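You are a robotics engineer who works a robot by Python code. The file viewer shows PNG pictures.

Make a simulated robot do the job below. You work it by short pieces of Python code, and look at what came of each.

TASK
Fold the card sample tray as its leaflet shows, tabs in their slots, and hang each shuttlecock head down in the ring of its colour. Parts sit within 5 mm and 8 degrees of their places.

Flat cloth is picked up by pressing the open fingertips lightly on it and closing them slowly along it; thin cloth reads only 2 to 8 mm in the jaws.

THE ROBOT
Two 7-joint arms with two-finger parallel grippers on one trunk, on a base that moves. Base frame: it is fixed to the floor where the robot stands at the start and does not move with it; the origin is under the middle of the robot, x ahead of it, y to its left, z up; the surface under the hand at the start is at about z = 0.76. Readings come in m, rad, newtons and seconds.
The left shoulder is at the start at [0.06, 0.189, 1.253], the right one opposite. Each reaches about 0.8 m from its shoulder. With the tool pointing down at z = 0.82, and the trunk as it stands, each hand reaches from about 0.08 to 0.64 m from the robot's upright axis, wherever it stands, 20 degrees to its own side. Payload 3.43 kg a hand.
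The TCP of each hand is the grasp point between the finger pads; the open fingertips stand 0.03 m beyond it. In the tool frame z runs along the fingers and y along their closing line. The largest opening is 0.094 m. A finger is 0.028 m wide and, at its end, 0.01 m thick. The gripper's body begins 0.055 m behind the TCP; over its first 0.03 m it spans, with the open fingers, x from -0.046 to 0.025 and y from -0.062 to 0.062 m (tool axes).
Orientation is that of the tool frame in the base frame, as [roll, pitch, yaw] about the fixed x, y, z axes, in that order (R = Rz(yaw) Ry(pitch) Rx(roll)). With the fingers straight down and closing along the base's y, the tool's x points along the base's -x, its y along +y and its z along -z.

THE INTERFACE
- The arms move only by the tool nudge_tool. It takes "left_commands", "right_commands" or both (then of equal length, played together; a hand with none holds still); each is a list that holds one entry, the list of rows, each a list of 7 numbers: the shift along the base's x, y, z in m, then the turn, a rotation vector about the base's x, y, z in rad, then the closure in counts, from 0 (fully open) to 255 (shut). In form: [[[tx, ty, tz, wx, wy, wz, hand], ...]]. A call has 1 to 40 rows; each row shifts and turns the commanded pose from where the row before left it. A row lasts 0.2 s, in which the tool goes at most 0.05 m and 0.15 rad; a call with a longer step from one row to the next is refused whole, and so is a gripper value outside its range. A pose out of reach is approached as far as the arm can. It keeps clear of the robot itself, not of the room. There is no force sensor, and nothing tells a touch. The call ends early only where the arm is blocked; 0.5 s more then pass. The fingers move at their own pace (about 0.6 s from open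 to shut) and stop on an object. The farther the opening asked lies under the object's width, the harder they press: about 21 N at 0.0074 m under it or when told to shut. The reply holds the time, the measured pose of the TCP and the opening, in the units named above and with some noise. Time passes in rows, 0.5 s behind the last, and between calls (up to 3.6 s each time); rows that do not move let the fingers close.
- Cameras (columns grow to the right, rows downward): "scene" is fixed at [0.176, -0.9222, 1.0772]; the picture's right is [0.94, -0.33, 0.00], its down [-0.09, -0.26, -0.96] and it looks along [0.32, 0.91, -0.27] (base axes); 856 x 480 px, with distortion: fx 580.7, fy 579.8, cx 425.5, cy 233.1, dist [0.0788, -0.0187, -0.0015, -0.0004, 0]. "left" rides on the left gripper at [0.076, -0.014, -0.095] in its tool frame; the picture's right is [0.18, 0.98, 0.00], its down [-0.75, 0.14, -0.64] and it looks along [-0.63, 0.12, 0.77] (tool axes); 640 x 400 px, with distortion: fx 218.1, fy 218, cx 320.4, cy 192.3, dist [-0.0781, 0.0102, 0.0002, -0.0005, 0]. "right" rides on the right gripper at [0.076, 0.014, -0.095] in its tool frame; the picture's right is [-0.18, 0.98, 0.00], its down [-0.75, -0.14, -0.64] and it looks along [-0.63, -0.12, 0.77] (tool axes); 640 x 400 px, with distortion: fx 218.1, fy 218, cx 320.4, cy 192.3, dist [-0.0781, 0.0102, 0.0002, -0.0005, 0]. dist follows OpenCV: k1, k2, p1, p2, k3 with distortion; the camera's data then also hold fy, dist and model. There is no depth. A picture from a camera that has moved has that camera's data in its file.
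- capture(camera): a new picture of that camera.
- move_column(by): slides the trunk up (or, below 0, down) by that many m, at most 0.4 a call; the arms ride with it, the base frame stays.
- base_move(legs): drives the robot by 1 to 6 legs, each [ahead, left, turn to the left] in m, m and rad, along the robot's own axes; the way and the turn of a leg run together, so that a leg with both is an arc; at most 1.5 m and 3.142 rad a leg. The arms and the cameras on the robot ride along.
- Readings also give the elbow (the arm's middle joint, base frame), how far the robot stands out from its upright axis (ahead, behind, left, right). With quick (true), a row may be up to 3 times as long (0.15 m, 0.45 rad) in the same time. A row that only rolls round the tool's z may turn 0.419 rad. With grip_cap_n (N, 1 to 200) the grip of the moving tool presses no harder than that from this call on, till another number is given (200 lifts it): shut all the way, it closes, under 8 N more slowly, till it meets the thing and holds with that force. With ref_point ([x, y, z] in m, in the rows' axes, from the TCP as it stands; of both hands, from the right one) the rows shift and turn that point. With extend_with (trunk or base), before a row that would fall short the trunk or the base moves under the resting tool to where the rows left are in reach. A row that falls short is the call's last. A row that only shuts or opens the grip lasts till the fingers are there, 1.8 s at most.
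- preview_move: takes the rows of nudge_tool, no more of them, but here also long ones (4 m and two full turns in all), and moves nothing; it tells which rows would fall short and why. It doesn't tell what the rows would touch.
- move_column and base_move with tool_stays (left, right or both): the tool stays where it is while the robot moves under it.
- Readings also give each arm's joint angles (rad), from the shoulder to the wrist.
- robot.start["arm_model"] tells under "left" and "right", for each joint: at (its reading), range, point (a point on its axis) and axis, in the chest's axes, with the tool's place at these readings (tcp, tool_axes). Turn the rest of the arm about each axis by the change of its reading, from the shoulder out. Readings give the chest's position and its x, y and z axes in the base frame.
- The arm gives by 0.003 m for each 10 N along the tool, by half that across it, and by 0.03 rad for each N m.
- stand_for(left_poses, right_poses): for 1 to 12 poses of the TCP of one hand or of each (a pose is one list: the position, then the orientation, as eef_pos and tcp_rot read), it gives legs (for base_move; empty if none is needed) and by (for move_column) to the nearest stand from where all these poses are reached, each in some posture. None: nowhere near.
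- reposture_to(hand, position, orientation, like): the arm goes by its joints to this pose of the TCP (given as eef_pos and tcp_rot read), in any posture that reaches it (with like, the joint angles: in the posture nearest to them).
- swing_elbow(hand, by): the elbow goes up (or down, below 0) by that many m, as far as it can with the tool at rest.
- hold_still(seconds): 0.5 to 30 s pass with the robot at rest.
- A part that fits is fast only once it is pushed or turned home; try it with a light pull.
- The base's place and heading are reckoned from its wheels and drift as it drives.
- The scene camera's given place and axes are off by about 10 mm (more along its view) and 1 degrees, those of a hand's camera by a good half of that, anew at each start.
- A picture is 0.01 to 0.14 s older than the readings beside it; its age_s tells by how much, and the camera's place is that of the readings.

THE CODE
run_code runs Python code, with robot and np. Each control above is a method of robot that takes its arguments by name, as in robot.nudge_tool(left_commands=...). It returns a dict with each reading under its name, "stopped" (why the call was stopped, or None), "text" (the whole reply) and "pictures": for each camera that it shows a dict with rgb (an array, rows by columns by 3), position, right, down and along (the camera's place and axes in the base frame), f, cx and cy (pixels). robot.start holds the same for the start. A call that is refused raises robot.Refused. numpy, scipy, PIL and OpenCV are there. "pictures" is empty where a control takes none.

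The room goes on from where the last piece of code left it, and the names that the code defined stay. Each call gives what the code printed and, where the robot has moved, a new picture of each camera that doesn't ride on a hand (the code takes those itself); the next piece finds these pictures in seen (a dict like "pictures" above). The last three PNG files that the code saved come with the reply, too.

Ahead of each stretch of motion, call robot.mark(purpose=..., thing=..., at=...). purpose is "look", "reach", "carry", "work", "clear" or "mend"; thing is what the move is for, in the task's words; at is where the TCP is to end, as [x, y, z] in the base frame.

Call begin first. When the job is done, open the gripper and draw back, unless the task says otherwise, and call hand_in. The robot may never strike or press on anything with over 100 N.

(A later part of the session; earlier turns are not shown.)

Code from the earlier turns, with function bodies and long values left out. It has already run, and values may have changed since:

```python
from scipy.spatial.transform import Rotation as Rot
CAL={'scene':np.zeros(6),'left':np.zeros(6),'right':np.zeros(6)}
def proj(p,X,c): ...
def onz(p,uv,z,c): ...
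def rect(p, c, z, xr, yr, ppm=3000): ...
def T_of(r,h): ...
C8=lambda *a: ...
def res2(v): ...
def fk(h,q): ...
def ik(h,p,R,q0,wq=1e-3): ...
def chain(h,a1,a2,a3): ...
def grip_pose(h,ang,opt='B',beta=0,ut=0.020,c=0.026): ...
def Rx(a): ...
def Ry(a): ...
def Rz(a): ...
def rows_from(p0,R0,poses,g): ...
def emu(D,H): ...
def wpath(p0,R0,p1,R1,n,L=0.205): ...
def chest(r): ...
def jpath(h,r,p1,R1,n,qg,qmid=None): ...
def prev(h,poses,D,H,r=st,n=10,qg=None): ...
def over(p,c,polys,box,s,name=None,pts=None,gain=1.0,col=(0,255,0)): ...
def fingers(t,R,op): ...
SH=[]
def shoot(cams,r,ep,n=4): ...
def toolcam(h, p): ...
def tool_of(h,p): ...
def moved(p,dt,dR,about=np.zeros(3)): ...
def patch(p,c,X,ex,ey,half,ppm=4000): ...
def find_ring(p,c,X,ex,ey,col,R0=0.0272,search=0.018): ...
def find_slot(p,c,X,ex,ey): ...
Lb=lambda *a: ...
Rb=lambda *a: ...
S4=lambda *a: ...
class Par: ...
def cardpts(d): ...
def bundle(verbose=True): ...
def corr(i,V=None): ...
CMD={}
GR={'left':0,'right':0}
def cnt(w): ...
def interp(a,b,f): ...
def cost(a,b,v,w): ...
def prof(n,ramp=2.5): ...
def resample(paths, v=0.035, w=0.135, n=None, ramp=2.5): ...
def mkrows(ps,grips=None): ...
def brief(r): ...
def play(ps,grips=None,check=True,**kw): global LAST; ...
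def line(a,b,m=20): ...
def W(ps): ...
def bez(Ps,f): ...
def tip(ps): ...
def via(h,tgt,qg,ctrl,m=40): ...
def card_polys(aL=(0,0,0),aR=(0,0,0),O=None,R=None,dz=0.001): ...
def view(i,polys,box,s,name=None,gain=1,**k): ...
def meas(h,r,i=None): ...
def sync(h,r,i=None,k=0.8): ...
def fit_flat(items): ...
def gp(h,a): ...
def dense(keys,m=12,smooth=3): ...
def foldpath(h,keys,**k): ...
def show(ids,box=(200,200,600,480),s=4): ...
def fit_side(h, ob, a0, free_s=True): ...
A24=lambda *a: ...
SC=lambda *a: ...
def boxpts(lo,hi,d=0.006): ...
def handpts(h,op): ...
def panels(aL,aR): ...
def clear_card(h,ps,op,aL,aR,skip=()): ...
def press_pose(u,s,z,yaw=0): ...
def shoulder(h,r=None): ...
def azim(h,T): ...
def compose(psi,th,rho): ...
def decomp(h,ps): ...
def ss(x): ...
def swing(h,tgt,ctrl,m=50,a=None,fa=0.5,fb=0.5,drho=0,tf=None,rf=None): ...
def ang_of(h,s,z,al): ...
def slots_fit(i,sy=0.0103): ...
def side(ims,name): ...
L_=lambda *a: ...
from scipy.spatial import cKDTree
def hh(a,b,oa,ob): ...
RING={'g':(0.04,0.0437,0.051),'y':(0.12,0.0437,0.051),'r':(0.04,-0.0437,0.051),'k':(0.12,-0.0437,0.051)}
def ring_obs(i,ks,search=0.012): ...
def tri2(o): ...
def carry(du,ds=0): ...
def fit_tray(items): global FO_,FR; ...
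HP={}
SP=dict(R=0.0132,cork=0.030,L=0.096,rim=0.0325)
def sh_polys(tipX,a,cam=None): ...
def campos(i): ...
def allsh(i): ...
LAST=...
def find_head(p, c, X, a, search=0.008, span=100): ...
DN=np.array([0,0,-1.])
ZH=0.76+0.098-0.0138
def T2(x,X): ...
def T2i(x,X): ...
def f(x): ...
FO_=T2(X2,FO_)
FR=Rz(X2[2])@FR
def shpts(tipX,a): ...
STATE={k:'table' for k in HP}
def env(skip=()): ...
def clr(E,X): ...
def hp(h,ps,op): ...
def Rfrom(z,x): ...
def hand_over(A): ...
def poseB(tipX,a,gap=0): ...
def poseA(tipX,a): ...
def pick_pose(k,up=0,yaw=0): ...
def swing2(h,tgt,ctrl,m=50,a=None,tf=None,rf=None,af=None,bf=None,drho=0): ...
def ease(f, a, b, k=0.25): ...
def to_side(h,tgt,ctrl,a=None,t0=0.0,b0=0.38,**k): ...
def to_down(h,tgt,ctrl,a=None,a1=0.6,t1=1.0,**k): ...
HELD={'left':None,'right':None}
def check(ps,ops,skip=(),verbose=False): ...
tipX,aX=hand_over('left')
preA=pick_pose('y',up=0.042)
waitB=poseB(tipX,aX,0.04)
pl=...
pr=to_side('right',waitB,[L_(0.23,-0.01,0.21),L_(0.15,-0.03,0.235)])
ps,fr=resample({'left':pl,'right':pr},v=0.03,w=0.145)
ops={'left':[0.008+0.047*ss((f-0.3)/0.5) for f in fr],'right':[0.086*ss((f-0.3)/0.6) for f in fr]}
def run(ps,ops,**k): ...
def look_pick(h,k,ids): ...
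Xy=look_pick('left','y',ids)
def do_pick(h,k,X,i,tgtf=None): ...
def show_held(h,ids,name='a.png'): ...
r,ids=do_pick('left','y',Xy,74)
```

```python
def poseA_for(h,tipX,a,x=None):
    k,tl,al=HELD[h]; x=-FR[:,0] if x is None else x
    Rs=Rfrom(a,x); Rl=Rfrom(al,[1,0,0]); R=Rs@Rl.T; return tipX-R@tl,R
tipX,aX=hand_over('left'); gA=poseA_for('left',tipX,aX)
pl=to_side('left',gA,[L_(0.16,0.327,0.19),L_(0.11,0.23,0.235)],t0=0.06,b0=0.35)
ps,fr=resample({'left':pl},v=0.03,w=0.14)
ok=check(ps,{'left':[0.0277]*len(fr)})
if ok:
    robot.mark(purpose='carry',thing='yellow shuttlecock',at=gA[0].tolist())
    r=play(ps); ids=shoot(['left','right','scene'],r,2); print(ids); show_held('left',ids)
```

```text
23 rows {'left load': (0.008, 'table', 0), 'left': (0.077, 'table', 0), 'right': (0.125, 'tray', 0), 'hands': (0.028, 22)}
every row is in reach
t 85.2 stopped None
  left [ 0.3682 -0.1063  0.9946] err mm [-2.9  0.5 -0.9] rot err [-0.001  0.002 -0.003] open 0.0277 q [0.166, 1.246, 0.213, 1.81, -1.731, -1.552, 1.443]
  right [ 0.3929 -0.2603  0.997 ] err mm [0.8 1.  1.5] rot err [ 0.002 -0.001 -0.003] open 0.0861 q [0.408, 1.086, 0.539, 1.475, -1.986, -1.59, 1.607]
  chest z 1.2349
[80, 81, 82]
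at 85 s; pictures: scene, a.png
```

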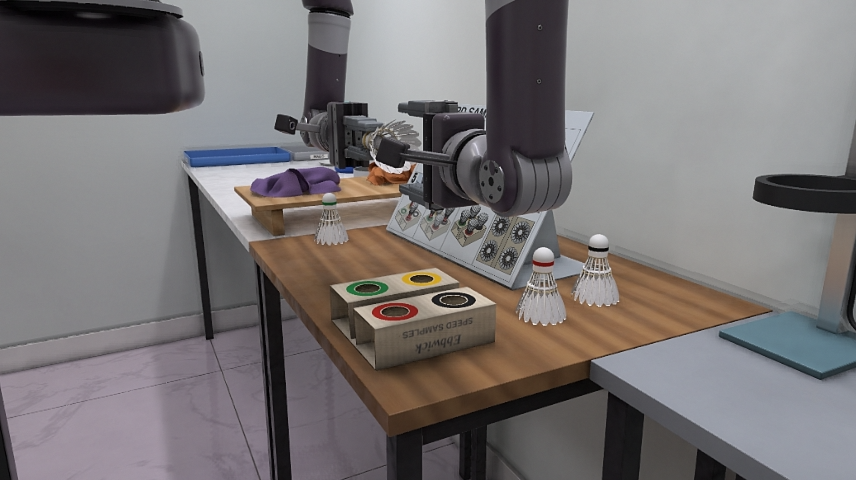

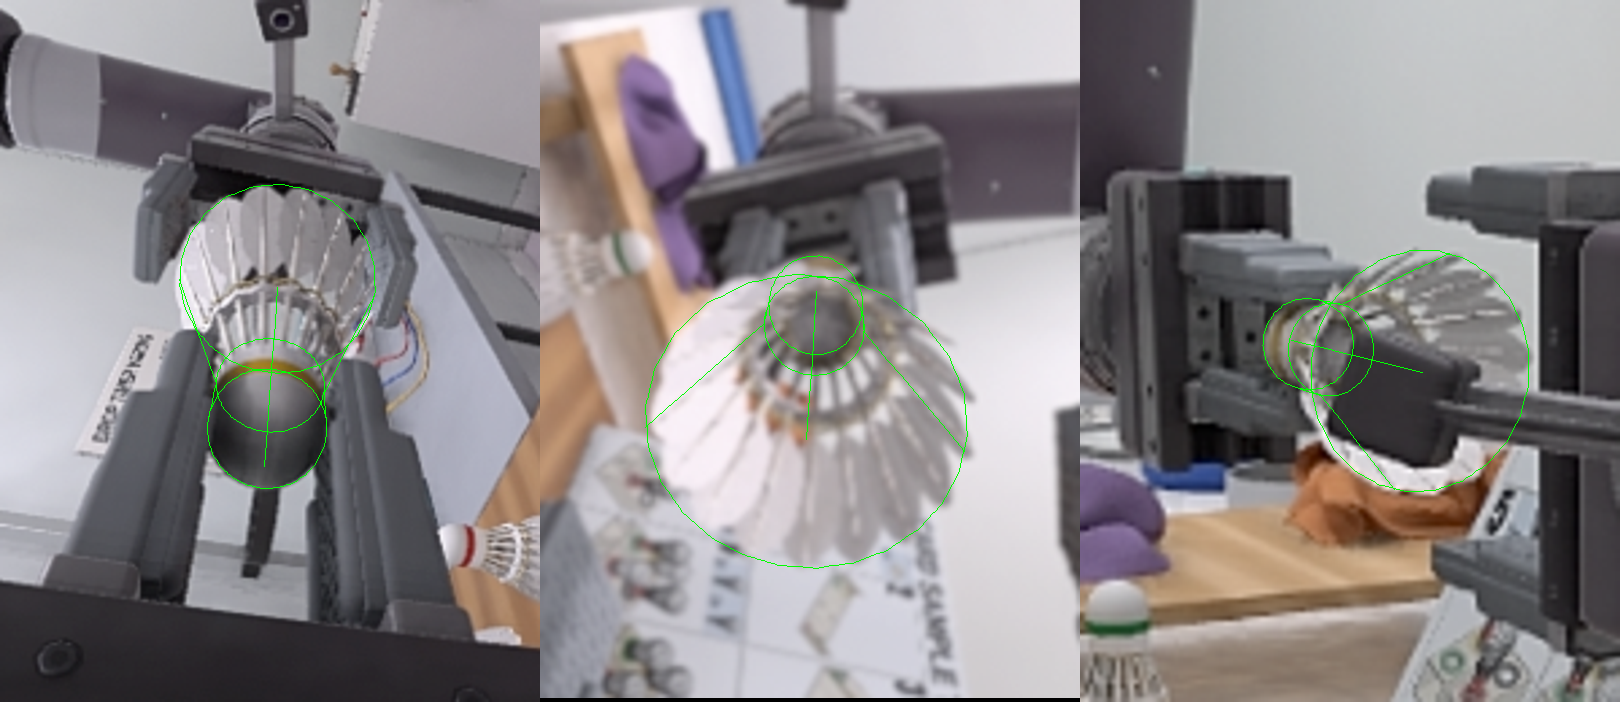

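```python
def other(h): return 'left' if h=='right' else 'right'
def hid(h,ids): return ids[0 if h=='left' else 1]
def take(B,ids,dz=0.0,cap=3.5):
    A=other(B); t,R=meas(A,LAST,hid(A,ids)); T=t+R@HELD[A][1]+[0,0,dz]; a=R@HELD[A][2]
    tb,Rb=meas(B,LAST,hid(B,ids)); err=tb-CMD[B][0]
    g=poseB(T,a); g=(g[0]-err,g[1]); print('move',FR.T@(g[0]-CMD[B][0]))
    robot.mark(purpose='reach',thing=NAME[HELD[A][0]]+' shuttlecock, by its skirt',at=g[0].tolist())
    ps,fr=resample({B:line(CMD[B],g)},v=0.018,ramp=1.5)
    gs=[cnt(0.086-0.006*f) for f in fr]+[255]; ps[B]+=[g]
    r=play(ps,{B:gs},grip_cap_n=cap)
    ids=shoot(['left','right','scene'],r,2); print(ids)
    t,R=tool_of(A,SH[hid(A,ids)]['p']); T=t+R@HELD[A][1]; a=R@HELD[A][2]
    tb,Rb=tool_of(B,SH[hid(B,ids)]['p']); HELD[B]=(HELD[A][0],Rb.T@(T-tb),Rb.T@a); print('in B',HELD[B])
    show_held(B,ids); return r,ids
NAME=dict(y='yellow',r='red',g='green',k='black')
r,ids=take('right',ids,dz=0.0005)
```

```text
move [-0.0036  0.0401 -0.0019]
t 87.9 stopped None
  left [ 0.3682 -0.1063  0.9944] err mm [-2.9  0.5 -1.1] rot err [ 0.003  0.004 -0.001] open 0.0277 q [0.164, 1.244, 0.215, 1.812, -1.728, -1.548, 1.443]
  right [ 0.3844 -0.2216  0.9937] err mm [1.1 0.4 0.1] rot err [0.007 0.002 0.002] open 0.0677 q [0.3, 1.072, 0.571, 1.513, -1.88, -1.571, 1.557]
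  chest z 1.2349
[83, 84, 85]
in B ('y', array([-0.    ,  0.0001,  0.1142]), array([ 0.0024,  0.0042, -1.    ]))
at 88 s; pictures: scene, a.png
```

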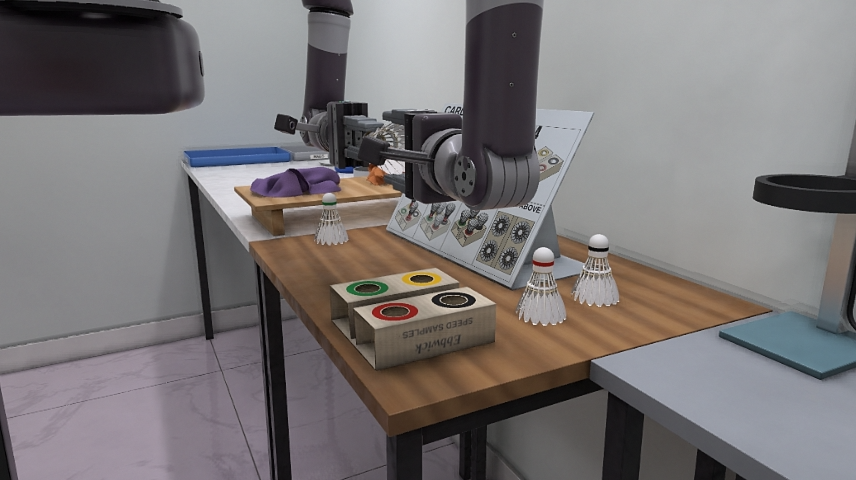

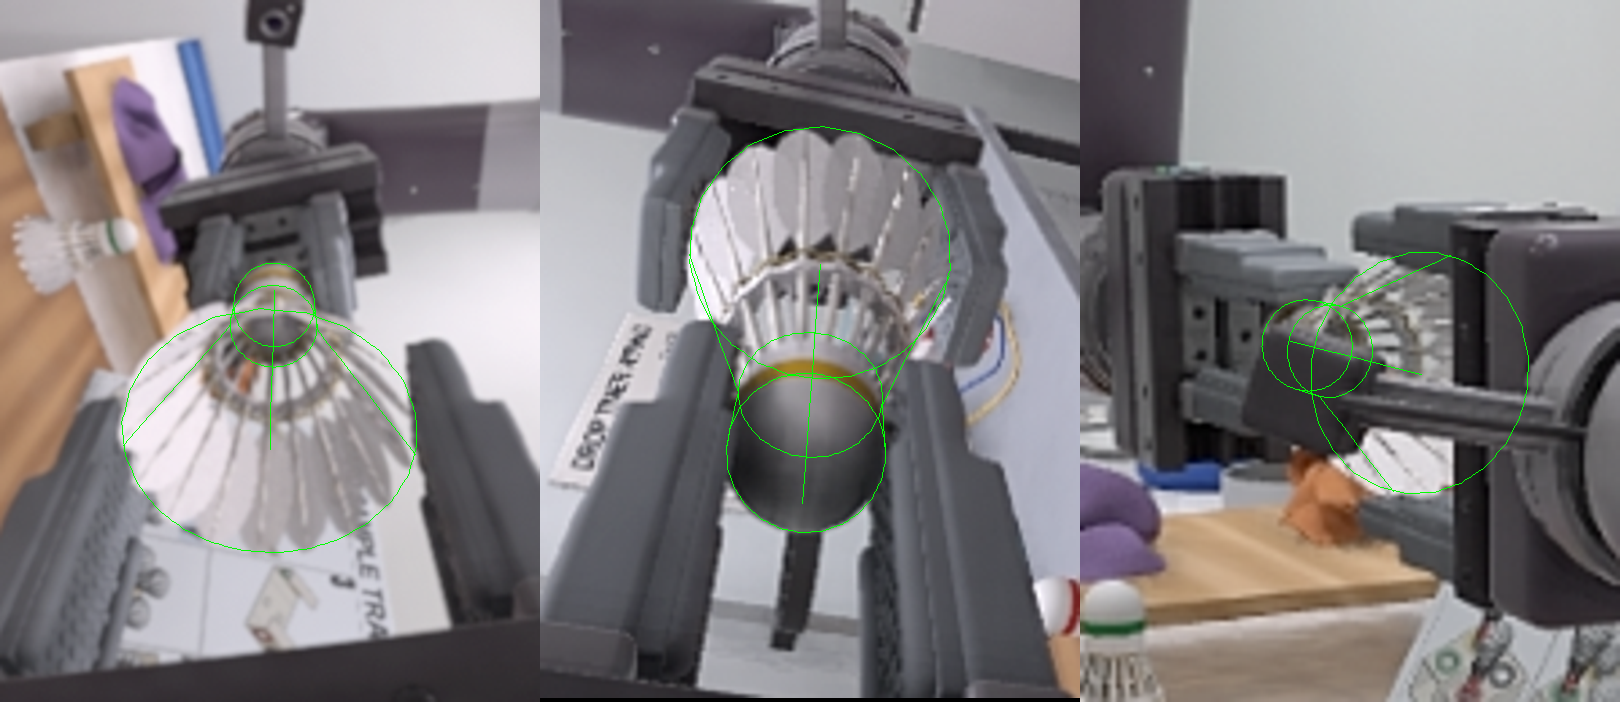

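```python
waitL=poseB(*hand_over('right'),0.04)
robot.mark(purpose='clear',thing='yellow shuttlecock',at=waitL[0].tolist())
ps,fr=resample({'left':line(CMD['left'],waitL)},v=0.02,ramp=1.5)
ps['left']=[CMD['left']]*2+ps['left']; ops={'left':[0.04,0.055]+[0.055+0.031*f for f in fr]}
r=run(ps,ops); HELD['left']=None
ids=shoot(['left','right','scene'],r,2); print(ids); show_held('right',ids)
```

```text
t 89.8 stopped None
  left [ 0.3636 -0.0527  0.9976] err mm [-1.   0.4  2.1] rot err [ 0.003 -0.002  0.001] open 0.0857 q [0.328, 1.246, 0.199, 1.773, -1.89, -1.545, 1.496]
  right [ 0.3843 -0.2213  0.9936] err mm [1.  0.7 0. ] rot err [0.002 0.    0.002] open 0.0677 q [0.3, 1.072, 0.571, 1.513, -1.88, -1.569, 1.557]
  chest z 1.2347
[86, 87, 88]
at 90 s; pictures: scene, a.png
```

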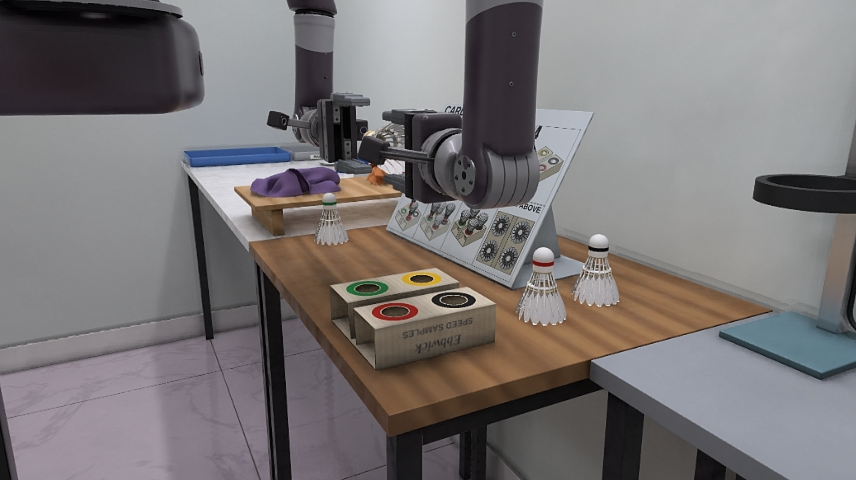

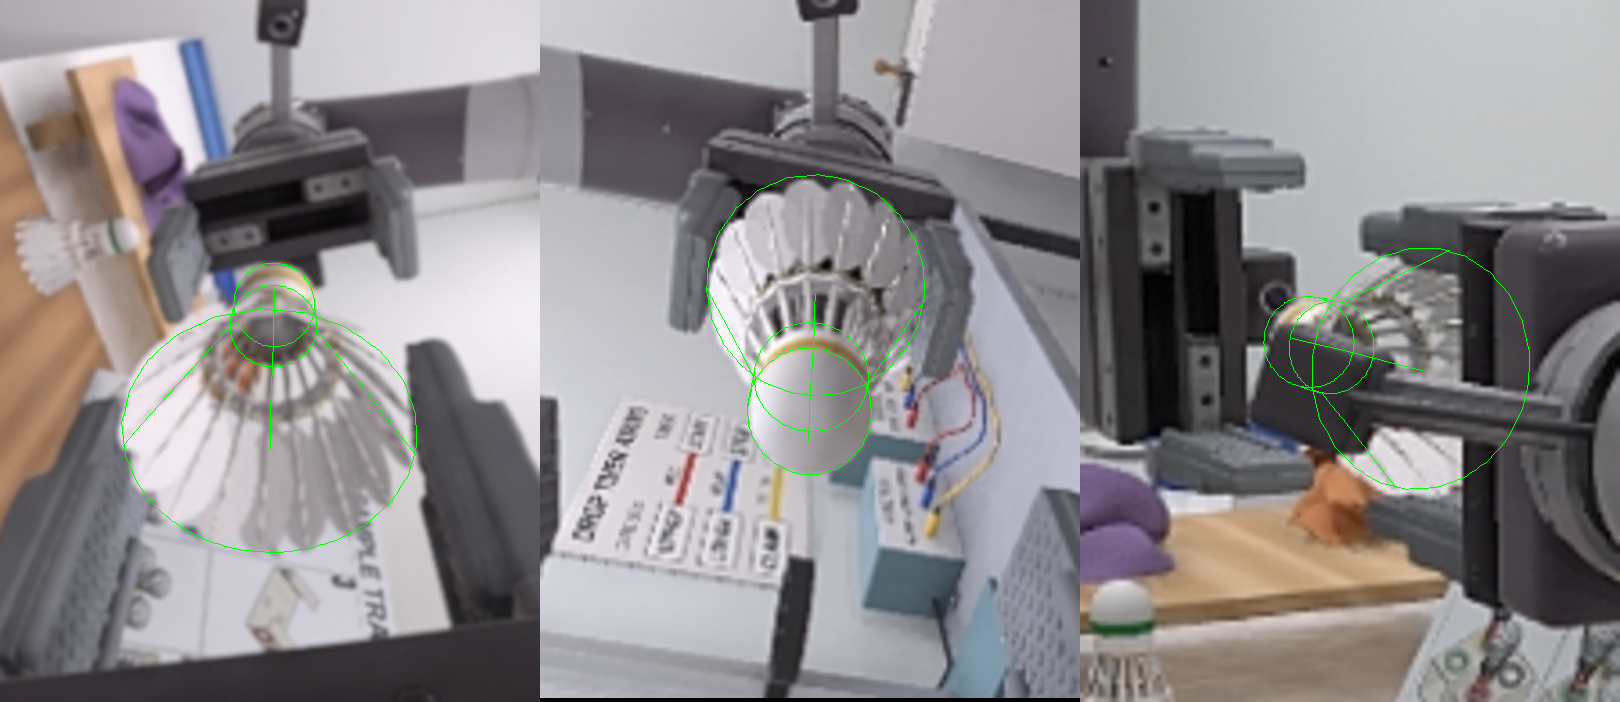

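```python
def place_pose(h,zt,yaw=0,ring=None):
    k,tl,al=HELD[h]; T=(FO_+FR@RING[k] if ring is None else ring)+[0,0,zt]
    R=Rfrom([0,0,1],-(FR@Rz(yaw))[:,0])@Rfrom(al,[1,0,0]).T; return T-R@tl,R
hov=place_pose('right',0.010)
pr=to_down('right',hov,[L_(0.105,0.035,0.225),L_(0.12,0.044,0.20)],t1=0.95)
ps,fr=resample({'right':pr},v=0.03,w=0.135)
ok=check(ps,{'right':[0.0677]*len(fr)})
def look_place(h,ids):
    k=HELD[h][0]; t,R=tool_of(h,SH[hid(h,ids)]['p']); T=t+R@HELD[h][1]; a=R@HELD[h][2]
    print('tip model',FR.T@(T-FO_)-RING[k],'axis',FR.T@a)
    ims=[]
    for n,hw,s in ((hid(h,ids),70,3.8),(hid(other(h),ids),50,5.3),(ids[2],55,4.8)):
        u0=proj(corr(n),T+0.025*a,CAL[SH[n]['cam']])[0].astype(int); u0=np.clip(u0,-200,1000)
        ring=[[FO_+FR@(np.array(RING[k])+r_*np.array([np.cos(q),np.sin(q),0])) for q in np.linspace(0,2*np.pi,25)] for r_ in (0.0271,0.016)]
        bx=(u0[0]-hw,u0[1]-int(hw*1.1),u0[0]+hw,u0[1]+int(hw*1.1))
        ims.append((view(n,sh_polys(T,a,campos(n))+ring,bx,s,gain=1.2),view(n,[],bx,s,gain=1.2)))
    side([i[0] for i in ims],'a.png'); side([i[1] for i in ims],'b.png')
if ok:
    robot.mark(purpose='carry',thing='yellow shuttlecock',at=place_pose('right',-0.038)[0].tolist())
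    r=play(ps); ids=shoot(['left','right','scene'],r,2); print(ids); look_place('right',ids)
```

```text
21 rows {'left': (0.09, 'g', 0), 'right load': (0.01, 'tray', 20), 'right': (0.094, 'tray', 20), 'hands': (0.041, 1)}
every row is in reach
t 94.4 stopped None
  left [ 0.3632 -0.0524  0.9977] err mm [-1.4  0.7  2.2] rot err [ 0.003 -0.002  0.001] open 0.0857 q [0.328, 1.246, 0.199, 1.775, -1.89, -1.545, 1.496]
  right [ 0.4185 -0.1936  0.9348] err mm [-0.2  0.5 -0.9] rot err [ 0.003  0.001 -0.001] open 0.0677 q [-0.354, 0.742, 0.372, 1.756, 0.031, 0.271, 0.316]
  chest z 1.2346
[89, 90, 91]
tip model [-0.0006  0.0007  0.0093] axis [ 0.0002 -0.0046  1.    ]
at 94 s; pictures: scene, a.png, b.png
```

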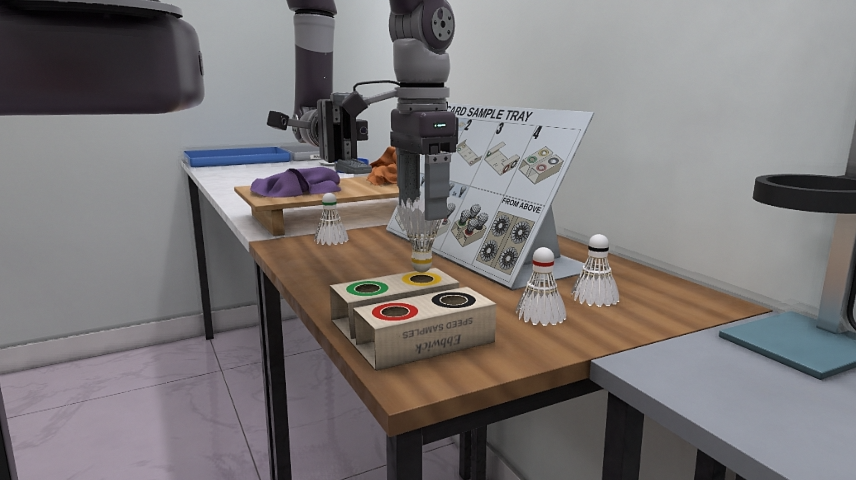

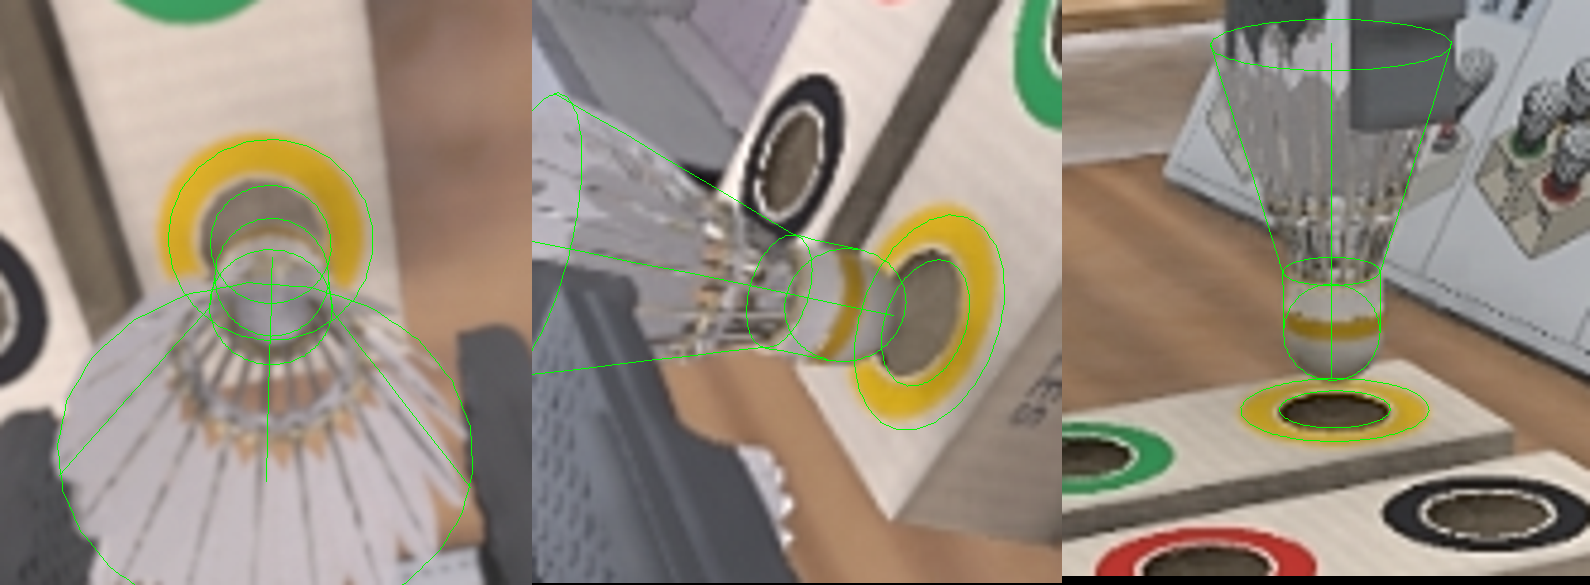

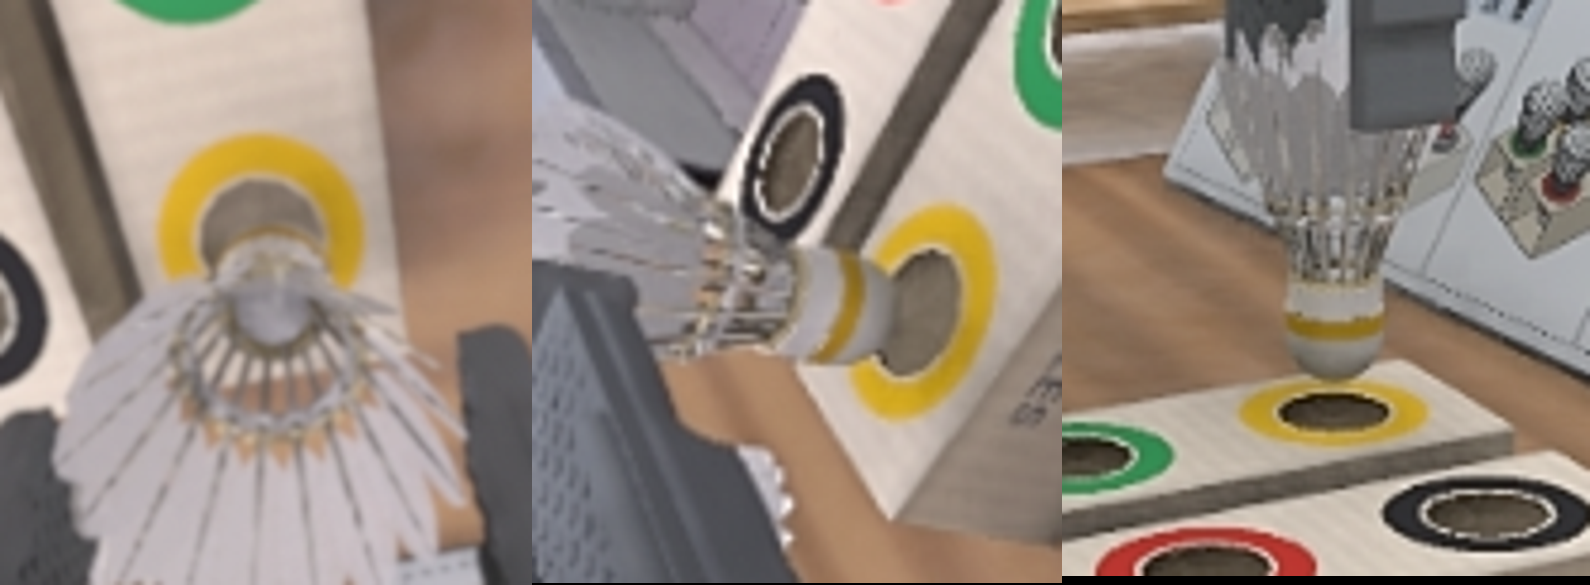

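```python
def offset_place(h,ids,use=None):
    k=HELD[h][0]; t,R=tool_of(h,SH[hid(h,ids)]['p']); T=t+R@HELD[h][1]; a=R@HELD[h][2]; Hc=T+SP['R']*a; ro={}; ho={}
    for i in (use or ids):
        p=corr(i); c=CAL[SH[i]['cam']]
        try:
            uv,X,rad,ok,e=find_ring(p,c,FO_+FR@RING[k],FR[:,0],FR[:,1],k,search=0.007); print(SH[i]['cam'],'ring',(FR.T@(X-FO_)-RING[k]).round(4),round(rad,4),round(ok,2),round(e,2))
            if ok>0.45 and abs(rad-0.0271)<0.0012: ro[i]=(uv,X)
        except Exception as ex: print('ring fail',i)
    return ro,T,a
ro,T,a=offset_place('right',ids)
print(FR.T@(tri2({i:v[0] for i,v in ro.items()})-FO_)-RING['y'])
x=fit_tray({90:'g',89:'gk',91:'grk'})
```

```text
left ring [ 0.     -0.0049  0.    ] 0.0272 0.83 0.11
right ring [-0.0017 -0.0022  0.    ] 0.027 0.63 0.05
scene ring [-0.0013 -0.002   0.    ] 0.0273 0.83 0.21
[-0.0015 -0.0026  0.0008]
90 g [-0.0014 -0.0019  0.    ] 0.0271 0.62 0.05
89 g [-0.0002 -0.0043  0.    ] 0.0272 1.0 0.12
89 k [ 0.0002 -0.0066  0.    ] 0.0274 0.73 0.14
91 g [-0.0011 -0.0019  0.    ] 0.0274 1.0 0.17
91 r [-0.0013 -0.0025  0.    ] 0.0271 1.0 0.22
91 k [-0.0013 -0.0027  0.    ] 0.0269 1.0 0.31
[ 0.3042 -0.2549  7.2275  0.7611] [-0.6  0.7  0.9 -0.3  0.9 -0.   0.2 -0.4 -0.2 -0.5 -0.  -0.5]
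at 94 s; pictures: none, as the robot has not moved
```

```python
def insert(h,d,depth=0.037):
    t,R=CMD[h]; d=FR@np.array([d[0],d[1],0]); L=d3=depth+Hov
    pth=[(t+d*ss(f*L/0.011)-[0,0,f*L],R) for f in np.linspace(0,1,30)]
    ps,fr=resample({h:pth},v=0.011,ramp=2.0); r=play(ps)
    ids=shoot(['left','right','scene'],r,2); print(ids); look_place(h,ids); return r,ids
Hov=0.0093
r,ids=insert('right',(-0.001,-0.0029))
```

```text
t 95.9 stopped None
  left [ 0.3635 -0.0523  0.9975] err mm [-1.1  0.8  2. ] rot err [0.003 0.    0.001] open 0.0857 q [0.328, 1.246, 0.199, 1.775, -1.89, -1.545, 1.496]
  right [ 0.4194 -0.1954  0.889 ] err mm [ 1.3  1.7 -0.4] rot err [ 0.003  0.001 -0.001] open 0.0677 q [-0.349, 0.859, 0.405, 1.681, 0.044, 0.192, 0.298]
  chest z 1.2346
[92, 93, 94]
tip model [-0.0012 -0.0021 -0.0377] axis [-0.0018 -0.0053  1.    ]
at 96 s; pictures: scene, a.png, b.png
```

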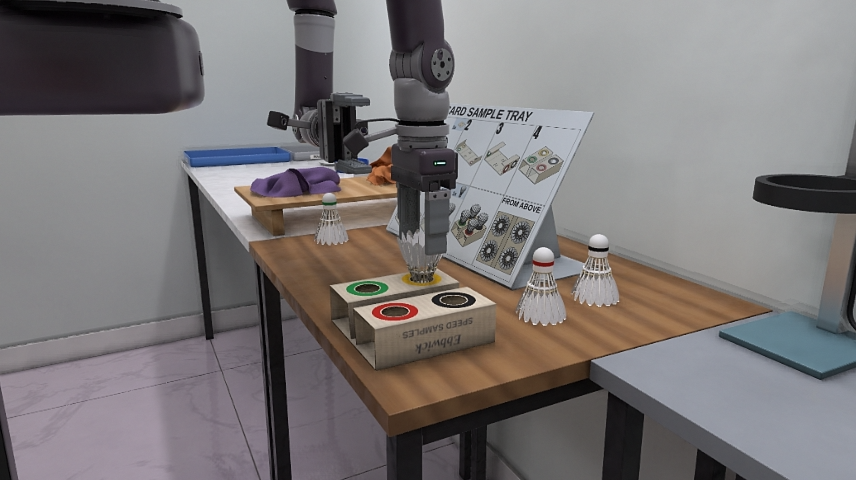

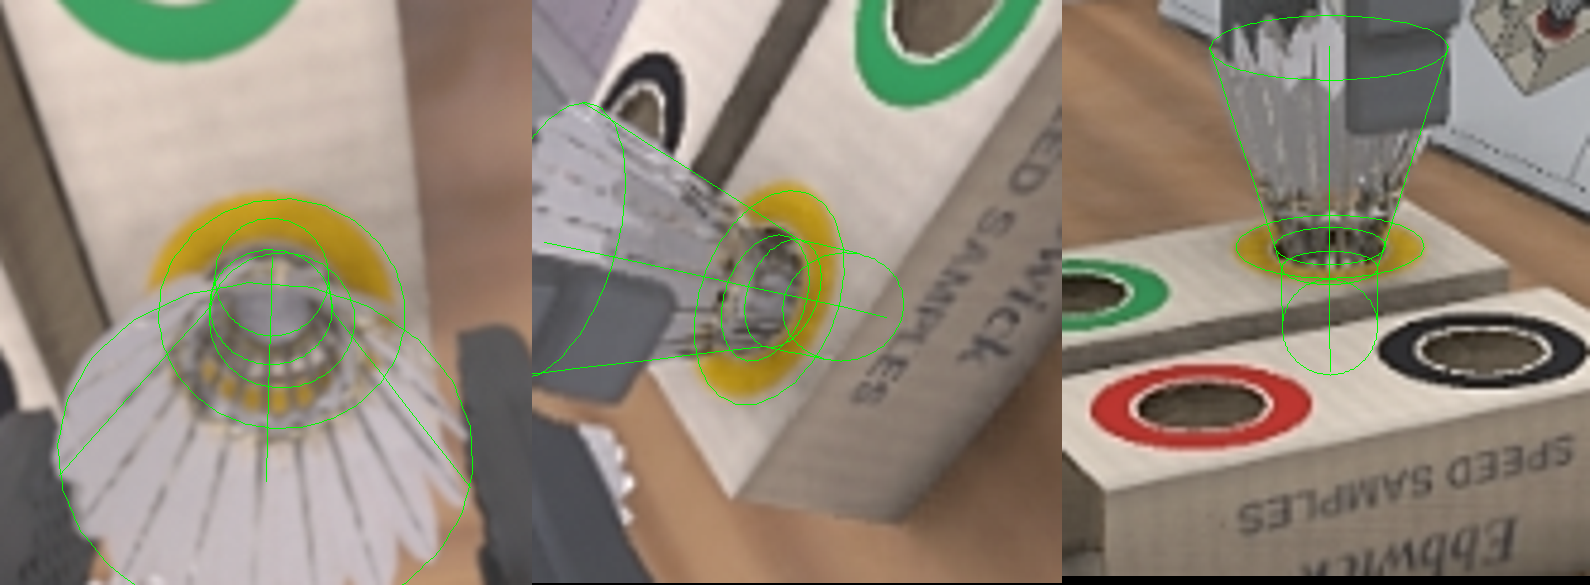

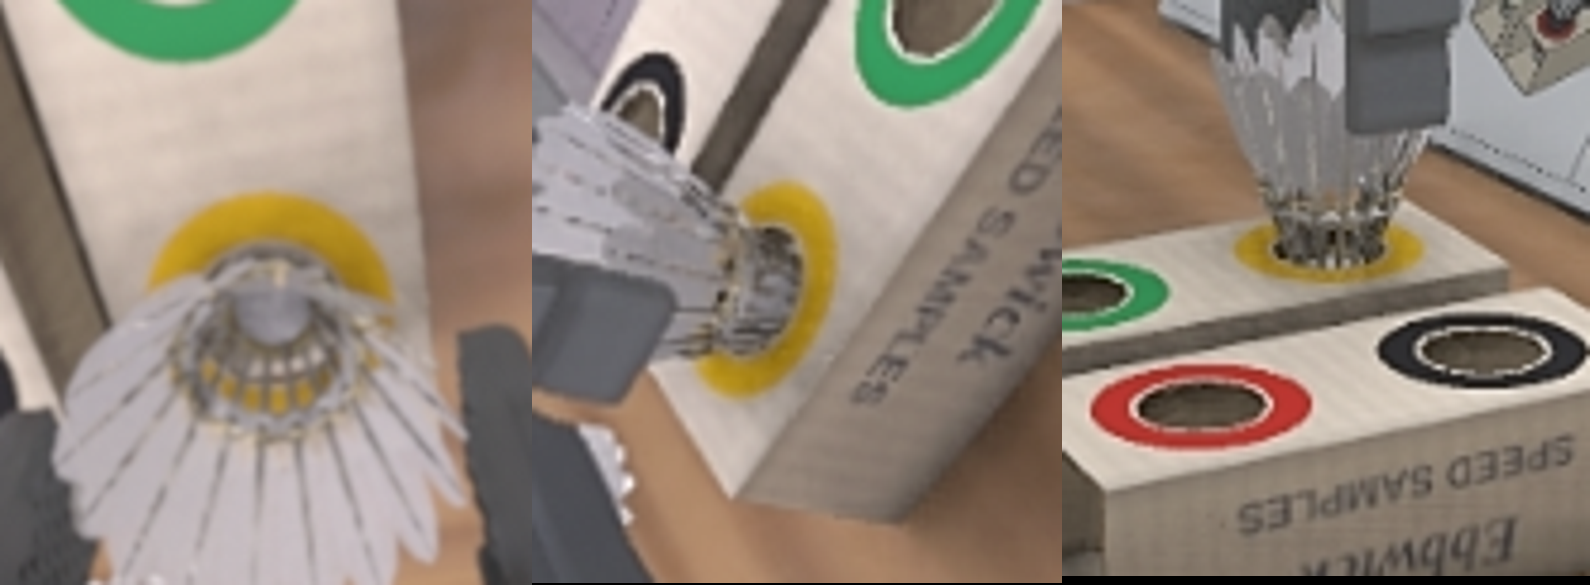

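```python
FO_=np.array([x[0],x[1],0.7605]); FR=Rz(x[2]); FO_[:2]+=(FR@[-0.0003,0.0005,0])[:2]
def release(h,w=0.078):
    k=HELD[h][0]
    robot.mark(purpose='clear',thing=NAME[k]+' shuttlecock',at=CMD[h][0].tolist())
    r=play({h:[CMD[h]]},{h:[cnt(w)]})
    ids=shoot(['left','right','scene'],r,2); print(ids); look_place(h,ids); return r,ids
r,ids=release('right')
```

```text
t 96.5 stopped None
  left [ 0.3635 -0.0523  0.9975] err mm [-1.1  0.8  2. ] rot err [ 0.003 -0.002  0.001] open 0.0857 q [0.328, 1.246, 0.199, 1.775, -1.89, -1.545, 1.496]
  right [ 0.4189 -0.1952  0.8893] err mm [ 0.8  1.9 -0.1] rot err [ 0.003  0.001 -0.001] open 0.0778 q [-0.351, 0.857, 0.405, 1.682, 0.042, 0.194, 0.302]
  chest z 1.2346
[95, 96, 97]
tip model [-0.0004  0.0003 -0.0374] axis [-0.0011 -0.0047  1.    ]
at 97 s; pictures: scene, a.png, b.png
```

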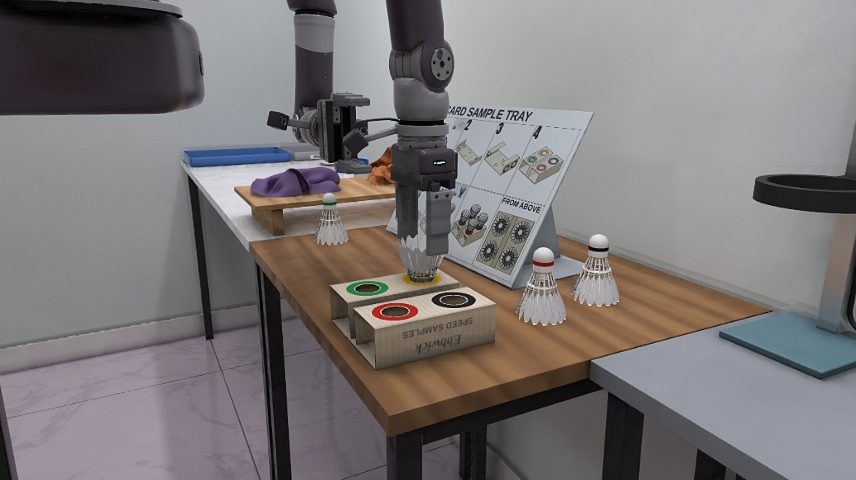

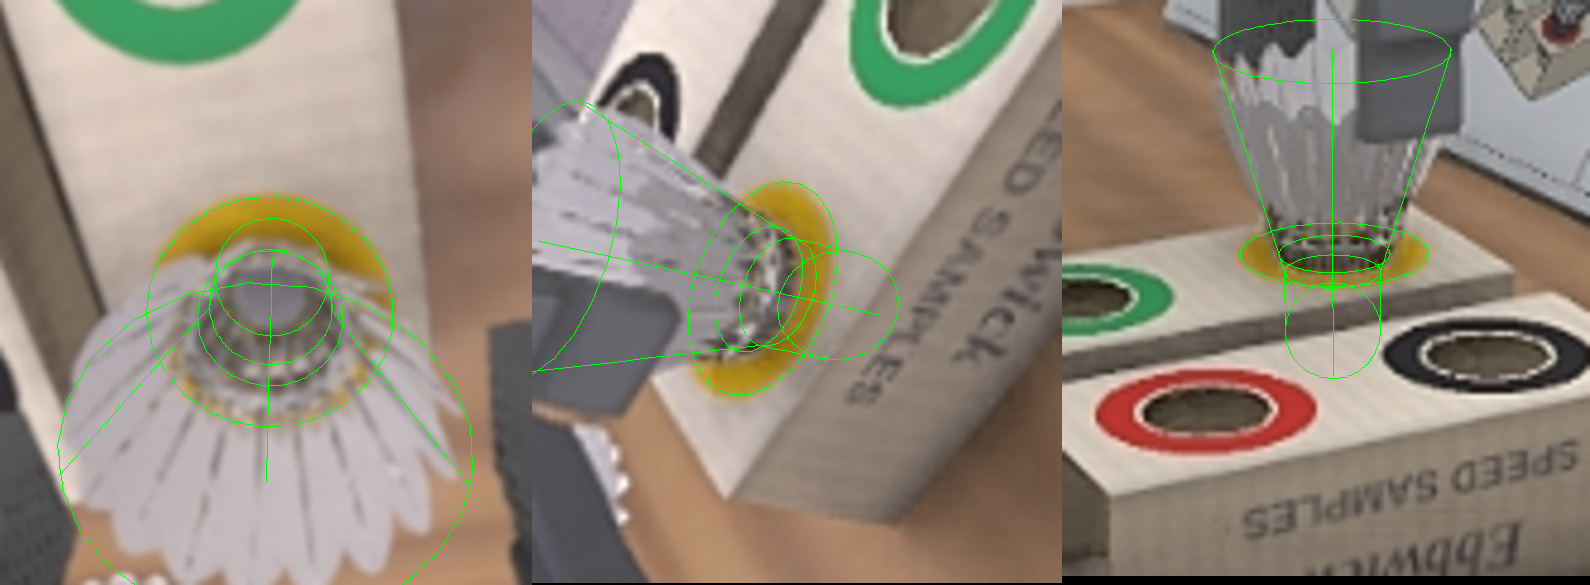

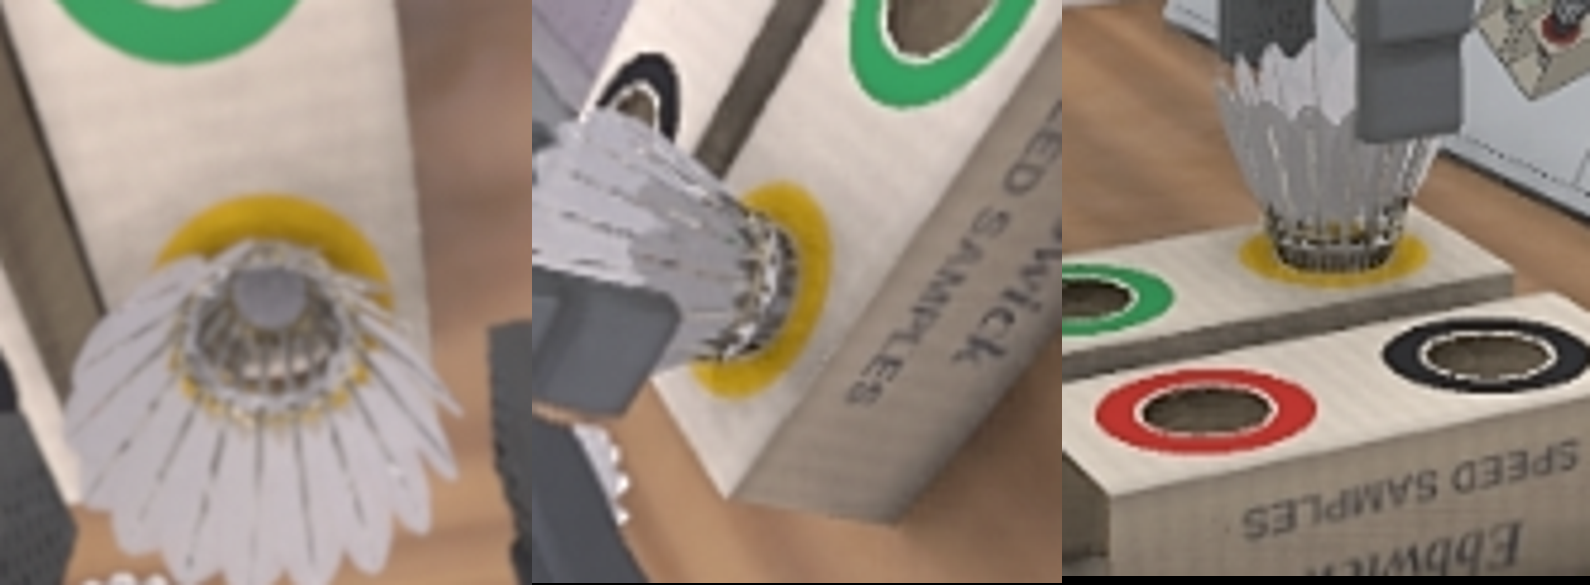

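```python
HELD['right']=None; STATE['y']='ring'
import inspect
print(HELD, STATE, GR)
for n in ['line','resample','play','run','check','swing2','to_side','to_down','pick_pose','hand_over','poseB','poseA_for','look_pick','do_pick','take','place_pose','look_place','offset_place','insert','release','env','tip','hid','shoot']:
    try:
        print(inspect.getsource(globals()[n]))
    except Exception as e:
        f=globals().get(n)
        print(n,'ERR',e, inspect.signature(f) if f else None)
```

```text
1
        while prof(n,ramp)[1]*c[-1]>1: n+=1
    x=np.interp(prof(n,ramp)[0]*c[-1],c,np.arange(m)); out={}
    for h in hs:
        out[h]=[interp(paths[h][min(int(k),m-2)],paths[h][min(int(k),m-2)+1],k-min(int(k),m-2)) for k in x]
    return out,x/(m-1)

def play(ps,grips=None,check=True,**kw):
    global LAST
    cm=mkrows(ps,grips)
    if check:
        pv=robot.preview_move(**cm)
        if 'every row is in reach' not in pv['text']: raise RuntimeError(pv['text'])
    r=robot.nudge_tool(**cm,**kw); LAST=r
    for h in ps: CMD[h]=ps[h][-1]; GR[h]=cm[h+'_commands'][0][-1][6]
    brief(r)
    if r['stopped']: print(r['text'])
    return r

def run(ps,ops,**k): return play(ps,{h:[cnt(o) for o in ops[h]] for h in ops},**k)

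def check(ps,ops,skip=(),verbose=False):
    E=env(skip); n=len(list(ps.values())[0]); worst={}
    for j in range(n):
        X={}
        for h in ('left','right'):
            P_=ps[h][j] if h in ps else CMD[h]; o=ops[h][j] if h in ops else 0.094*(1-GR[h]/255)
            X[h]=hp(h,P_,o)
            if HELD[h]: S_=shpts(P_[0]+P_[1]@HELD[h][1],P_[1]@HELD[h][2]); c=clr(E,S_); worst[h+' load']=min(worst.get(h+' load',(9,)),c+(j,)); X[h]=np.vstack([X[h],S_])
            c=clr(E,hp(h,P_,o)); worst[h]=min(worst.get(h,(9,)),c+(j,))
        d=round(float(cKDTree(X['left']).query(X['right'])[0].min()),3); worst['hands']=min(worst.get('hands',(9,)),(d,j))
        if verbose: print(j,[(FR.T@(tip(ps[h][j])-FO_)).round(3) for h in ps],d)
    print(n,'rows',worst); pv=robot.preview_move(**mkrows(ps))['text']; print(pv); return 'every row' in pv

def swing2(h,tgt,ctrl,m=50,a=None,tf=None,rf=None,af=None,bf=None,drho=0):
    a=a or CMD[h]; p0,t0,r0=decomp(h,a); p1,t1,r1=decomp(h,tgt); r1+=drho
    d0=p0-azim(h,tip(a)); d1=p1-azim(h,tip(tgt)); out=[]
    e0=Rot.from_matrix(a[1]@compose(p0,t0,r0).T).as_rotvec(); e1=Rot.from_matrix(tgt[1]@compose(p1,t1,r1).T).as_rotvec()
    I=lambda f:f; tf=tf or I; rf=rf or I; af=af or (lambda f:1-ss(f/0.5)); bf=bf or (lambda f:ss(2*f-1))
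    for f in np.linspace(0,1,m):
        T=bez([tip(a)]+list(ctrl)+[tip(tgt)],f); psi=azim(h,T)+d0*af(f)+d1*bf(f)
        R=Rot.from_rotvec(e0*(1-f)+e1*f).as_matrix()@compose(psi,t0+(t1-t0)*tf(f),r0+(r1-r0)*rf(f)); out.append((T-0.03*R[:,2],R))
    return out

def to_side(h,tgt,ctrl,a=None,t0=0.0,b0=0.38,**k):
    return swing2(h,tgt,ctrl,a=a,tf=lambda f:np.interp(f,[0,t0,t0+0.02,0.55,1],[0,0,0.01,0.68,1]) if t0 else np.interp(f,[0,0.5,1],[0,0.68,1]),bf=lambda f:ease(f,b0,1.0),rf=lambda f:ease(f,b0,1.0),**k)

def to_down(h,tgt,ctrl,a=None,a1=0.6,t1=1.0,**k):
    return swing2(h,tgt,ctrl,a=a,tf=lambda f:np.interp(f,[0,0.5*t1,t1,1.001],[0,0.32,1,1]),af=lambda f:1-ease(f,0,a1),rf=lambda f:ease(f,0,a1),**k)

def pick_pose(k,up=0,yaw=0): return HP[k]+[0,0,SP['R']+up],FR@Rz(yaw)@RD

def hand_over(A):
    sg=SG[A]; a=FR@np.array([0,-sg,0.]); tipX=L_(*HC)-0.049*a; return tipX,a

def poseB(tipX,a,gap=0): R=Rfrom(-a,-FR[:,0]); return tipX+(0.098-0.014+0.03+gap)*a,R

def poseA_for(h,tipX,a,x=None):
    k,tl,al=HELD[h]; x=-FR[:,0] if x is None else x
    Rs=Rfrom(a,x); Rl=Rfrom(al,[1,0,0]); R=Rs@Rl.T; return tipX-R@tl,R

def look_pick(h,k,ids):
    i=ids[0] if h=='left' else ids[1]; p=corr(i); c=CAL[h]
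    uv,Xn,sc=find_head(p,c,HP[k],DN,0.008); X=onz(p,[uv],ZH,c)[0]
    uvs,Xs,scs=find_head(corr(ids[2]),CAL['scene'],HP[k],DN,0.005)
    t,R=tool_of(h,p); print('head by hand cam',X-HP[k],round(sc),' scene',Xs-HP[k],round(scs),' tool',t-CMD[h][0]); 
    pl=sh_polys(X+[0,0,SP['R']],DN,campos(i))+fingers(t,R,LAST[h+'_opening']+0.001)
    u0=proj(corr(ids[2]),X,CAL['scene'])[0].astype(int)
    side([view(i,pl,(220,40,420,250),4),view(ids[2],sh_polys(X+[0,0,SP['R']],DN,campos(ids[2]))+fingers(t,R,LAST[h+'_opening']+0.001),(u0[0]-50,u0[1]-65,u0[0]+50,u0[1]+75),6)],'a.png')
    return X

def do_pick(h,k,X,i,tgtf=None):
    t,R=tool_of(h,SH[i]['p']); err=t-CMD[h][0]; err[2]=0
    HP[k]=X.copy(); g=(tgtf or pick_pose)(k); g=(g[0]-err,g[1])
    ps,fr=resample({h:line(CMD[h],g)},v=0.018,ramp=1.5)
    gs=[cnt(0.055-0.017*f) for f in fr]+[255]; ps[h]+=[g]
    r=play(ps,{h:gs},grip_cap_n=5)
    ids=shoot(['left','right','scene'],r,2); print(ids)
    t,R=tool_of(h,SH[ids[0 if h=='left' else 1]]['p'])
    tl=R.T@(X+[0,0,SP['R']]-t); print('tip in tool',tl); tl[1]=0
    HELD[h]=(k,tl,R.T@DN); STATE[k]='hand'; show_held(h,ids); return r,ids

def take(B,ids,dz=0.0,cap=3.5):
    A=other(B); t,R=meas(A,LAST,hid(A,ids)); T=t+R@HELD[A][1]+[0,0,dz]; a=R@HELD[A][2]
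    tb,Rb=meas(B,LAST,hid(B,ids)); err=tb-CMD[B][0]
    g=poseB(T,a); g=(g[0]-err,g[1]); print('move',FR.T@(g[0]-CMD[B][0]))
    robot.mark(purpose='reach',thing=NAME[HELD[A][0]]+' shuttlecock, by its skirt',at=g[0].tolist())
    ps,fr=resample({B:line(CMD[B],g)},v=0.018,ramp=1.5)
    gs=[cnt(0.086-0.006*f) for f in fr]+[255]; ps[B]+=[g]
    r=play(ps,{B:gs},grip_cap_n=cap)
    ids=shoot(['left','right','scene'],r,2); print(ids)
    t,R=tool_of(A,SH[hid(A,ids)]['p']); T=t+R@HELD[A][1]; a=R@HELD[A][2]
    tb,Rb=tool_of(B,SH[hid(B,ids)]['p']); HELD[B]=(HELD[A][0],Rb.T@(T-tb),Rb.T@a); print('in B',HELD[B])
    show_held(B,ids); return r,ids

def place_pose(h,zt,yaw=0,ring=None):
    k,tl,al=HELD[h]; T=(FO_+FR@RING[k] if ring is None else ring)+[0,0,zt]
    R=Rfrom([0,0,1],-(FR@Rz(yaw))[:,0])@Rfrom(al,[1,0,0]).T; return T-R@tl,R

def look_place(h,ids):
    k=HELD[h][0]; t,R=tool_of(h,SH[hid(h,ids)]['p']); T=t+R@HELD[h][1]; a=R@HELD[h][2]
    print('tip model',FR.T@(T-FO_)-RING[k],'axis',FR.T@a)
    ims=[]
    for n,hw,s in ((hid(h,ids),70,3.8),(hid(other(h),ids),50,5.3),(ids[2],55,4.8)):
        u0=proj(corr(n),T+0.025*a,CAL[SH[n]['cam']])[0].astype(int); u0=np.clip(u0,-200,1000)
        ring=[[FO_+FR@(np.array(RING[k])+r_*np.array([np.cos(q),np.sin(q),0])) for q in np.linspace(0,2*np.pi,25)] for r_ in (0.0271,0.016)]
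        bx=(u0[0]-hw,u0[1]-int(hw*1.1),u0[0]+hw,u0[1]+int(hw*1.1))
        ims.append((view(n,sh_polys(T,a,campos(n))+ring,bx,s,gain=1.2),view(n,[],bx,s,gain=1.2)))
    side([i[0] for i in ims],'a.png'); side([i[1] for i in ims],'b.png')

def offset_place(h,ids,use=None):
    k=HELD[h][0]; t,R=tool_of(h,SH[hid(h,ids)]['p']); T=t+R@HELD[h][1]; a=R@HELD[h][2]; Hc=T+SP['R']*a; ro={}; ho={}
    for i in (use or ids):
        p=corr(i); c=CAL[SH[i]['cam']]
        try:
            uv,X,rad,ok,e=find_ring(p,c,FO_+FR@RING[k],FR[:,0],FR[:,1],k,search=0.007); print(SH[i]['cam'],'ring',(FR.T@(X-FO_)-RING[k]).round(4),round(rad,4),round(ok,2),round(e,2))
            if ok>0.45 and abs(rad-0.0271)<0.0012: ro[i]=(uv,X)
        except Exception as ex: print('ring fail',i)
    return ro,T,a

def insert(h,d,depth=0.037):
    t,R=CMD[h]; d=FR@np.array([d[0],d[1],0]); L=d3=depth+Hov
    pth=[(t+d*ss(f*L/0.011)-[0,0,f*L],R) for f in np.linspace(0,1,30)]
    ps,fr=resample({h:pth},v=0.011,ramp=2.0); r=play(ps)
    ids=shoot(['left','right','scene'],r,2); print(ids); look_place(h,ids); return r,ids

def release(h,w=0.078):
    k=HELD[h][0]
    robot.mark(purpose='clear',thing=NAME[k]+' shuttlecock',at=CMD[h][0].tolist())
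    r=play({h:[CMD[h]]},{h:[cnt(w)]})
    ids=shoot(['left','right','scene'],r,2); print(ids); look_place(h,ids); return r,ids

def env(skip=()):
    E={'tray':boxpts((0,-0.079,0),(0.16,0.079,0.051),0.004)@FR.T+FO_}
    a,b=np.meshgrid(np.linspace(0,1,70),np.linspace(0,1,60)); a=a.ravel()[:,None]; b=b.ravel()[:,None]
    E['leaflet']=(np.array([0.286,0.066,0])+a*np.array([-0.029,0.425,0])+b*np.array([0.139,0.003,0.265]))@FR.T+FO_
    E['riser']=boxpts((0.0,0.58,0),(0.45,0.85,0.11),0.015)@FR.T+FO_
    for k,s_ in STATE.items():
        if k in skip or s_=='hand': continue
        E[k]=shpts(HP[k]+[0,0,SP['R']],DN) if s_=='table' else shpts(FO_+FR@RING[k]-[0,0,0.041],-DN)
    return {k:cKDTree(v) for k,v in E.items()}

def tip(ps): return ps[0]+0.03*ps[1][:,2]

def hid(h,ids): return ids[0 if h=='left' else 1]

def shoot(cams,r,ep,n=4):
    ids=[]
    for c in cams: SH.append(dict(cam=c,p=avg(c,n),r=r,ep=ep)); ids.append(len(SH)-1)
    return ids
at 97 s; pictures: none, as the robot has not moved
```

```python
ids=shoot(['left','right','scene'],LAST,2); print(ids)
from PIL import Image
Image.fromarray(SH[ids[2]]['p']['rgb'].astype(np.uint8)).resize((1712,960),Image.LANCZOS).save('a.png')
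side([view(ids[0],[],(0,0,640,400),1.3),view(ids[1],[],(0,0,640,400),1.3)],'b.png')
```

```text
[98, 99, 100]
at 97 s; pictures: a.png, b.png
```

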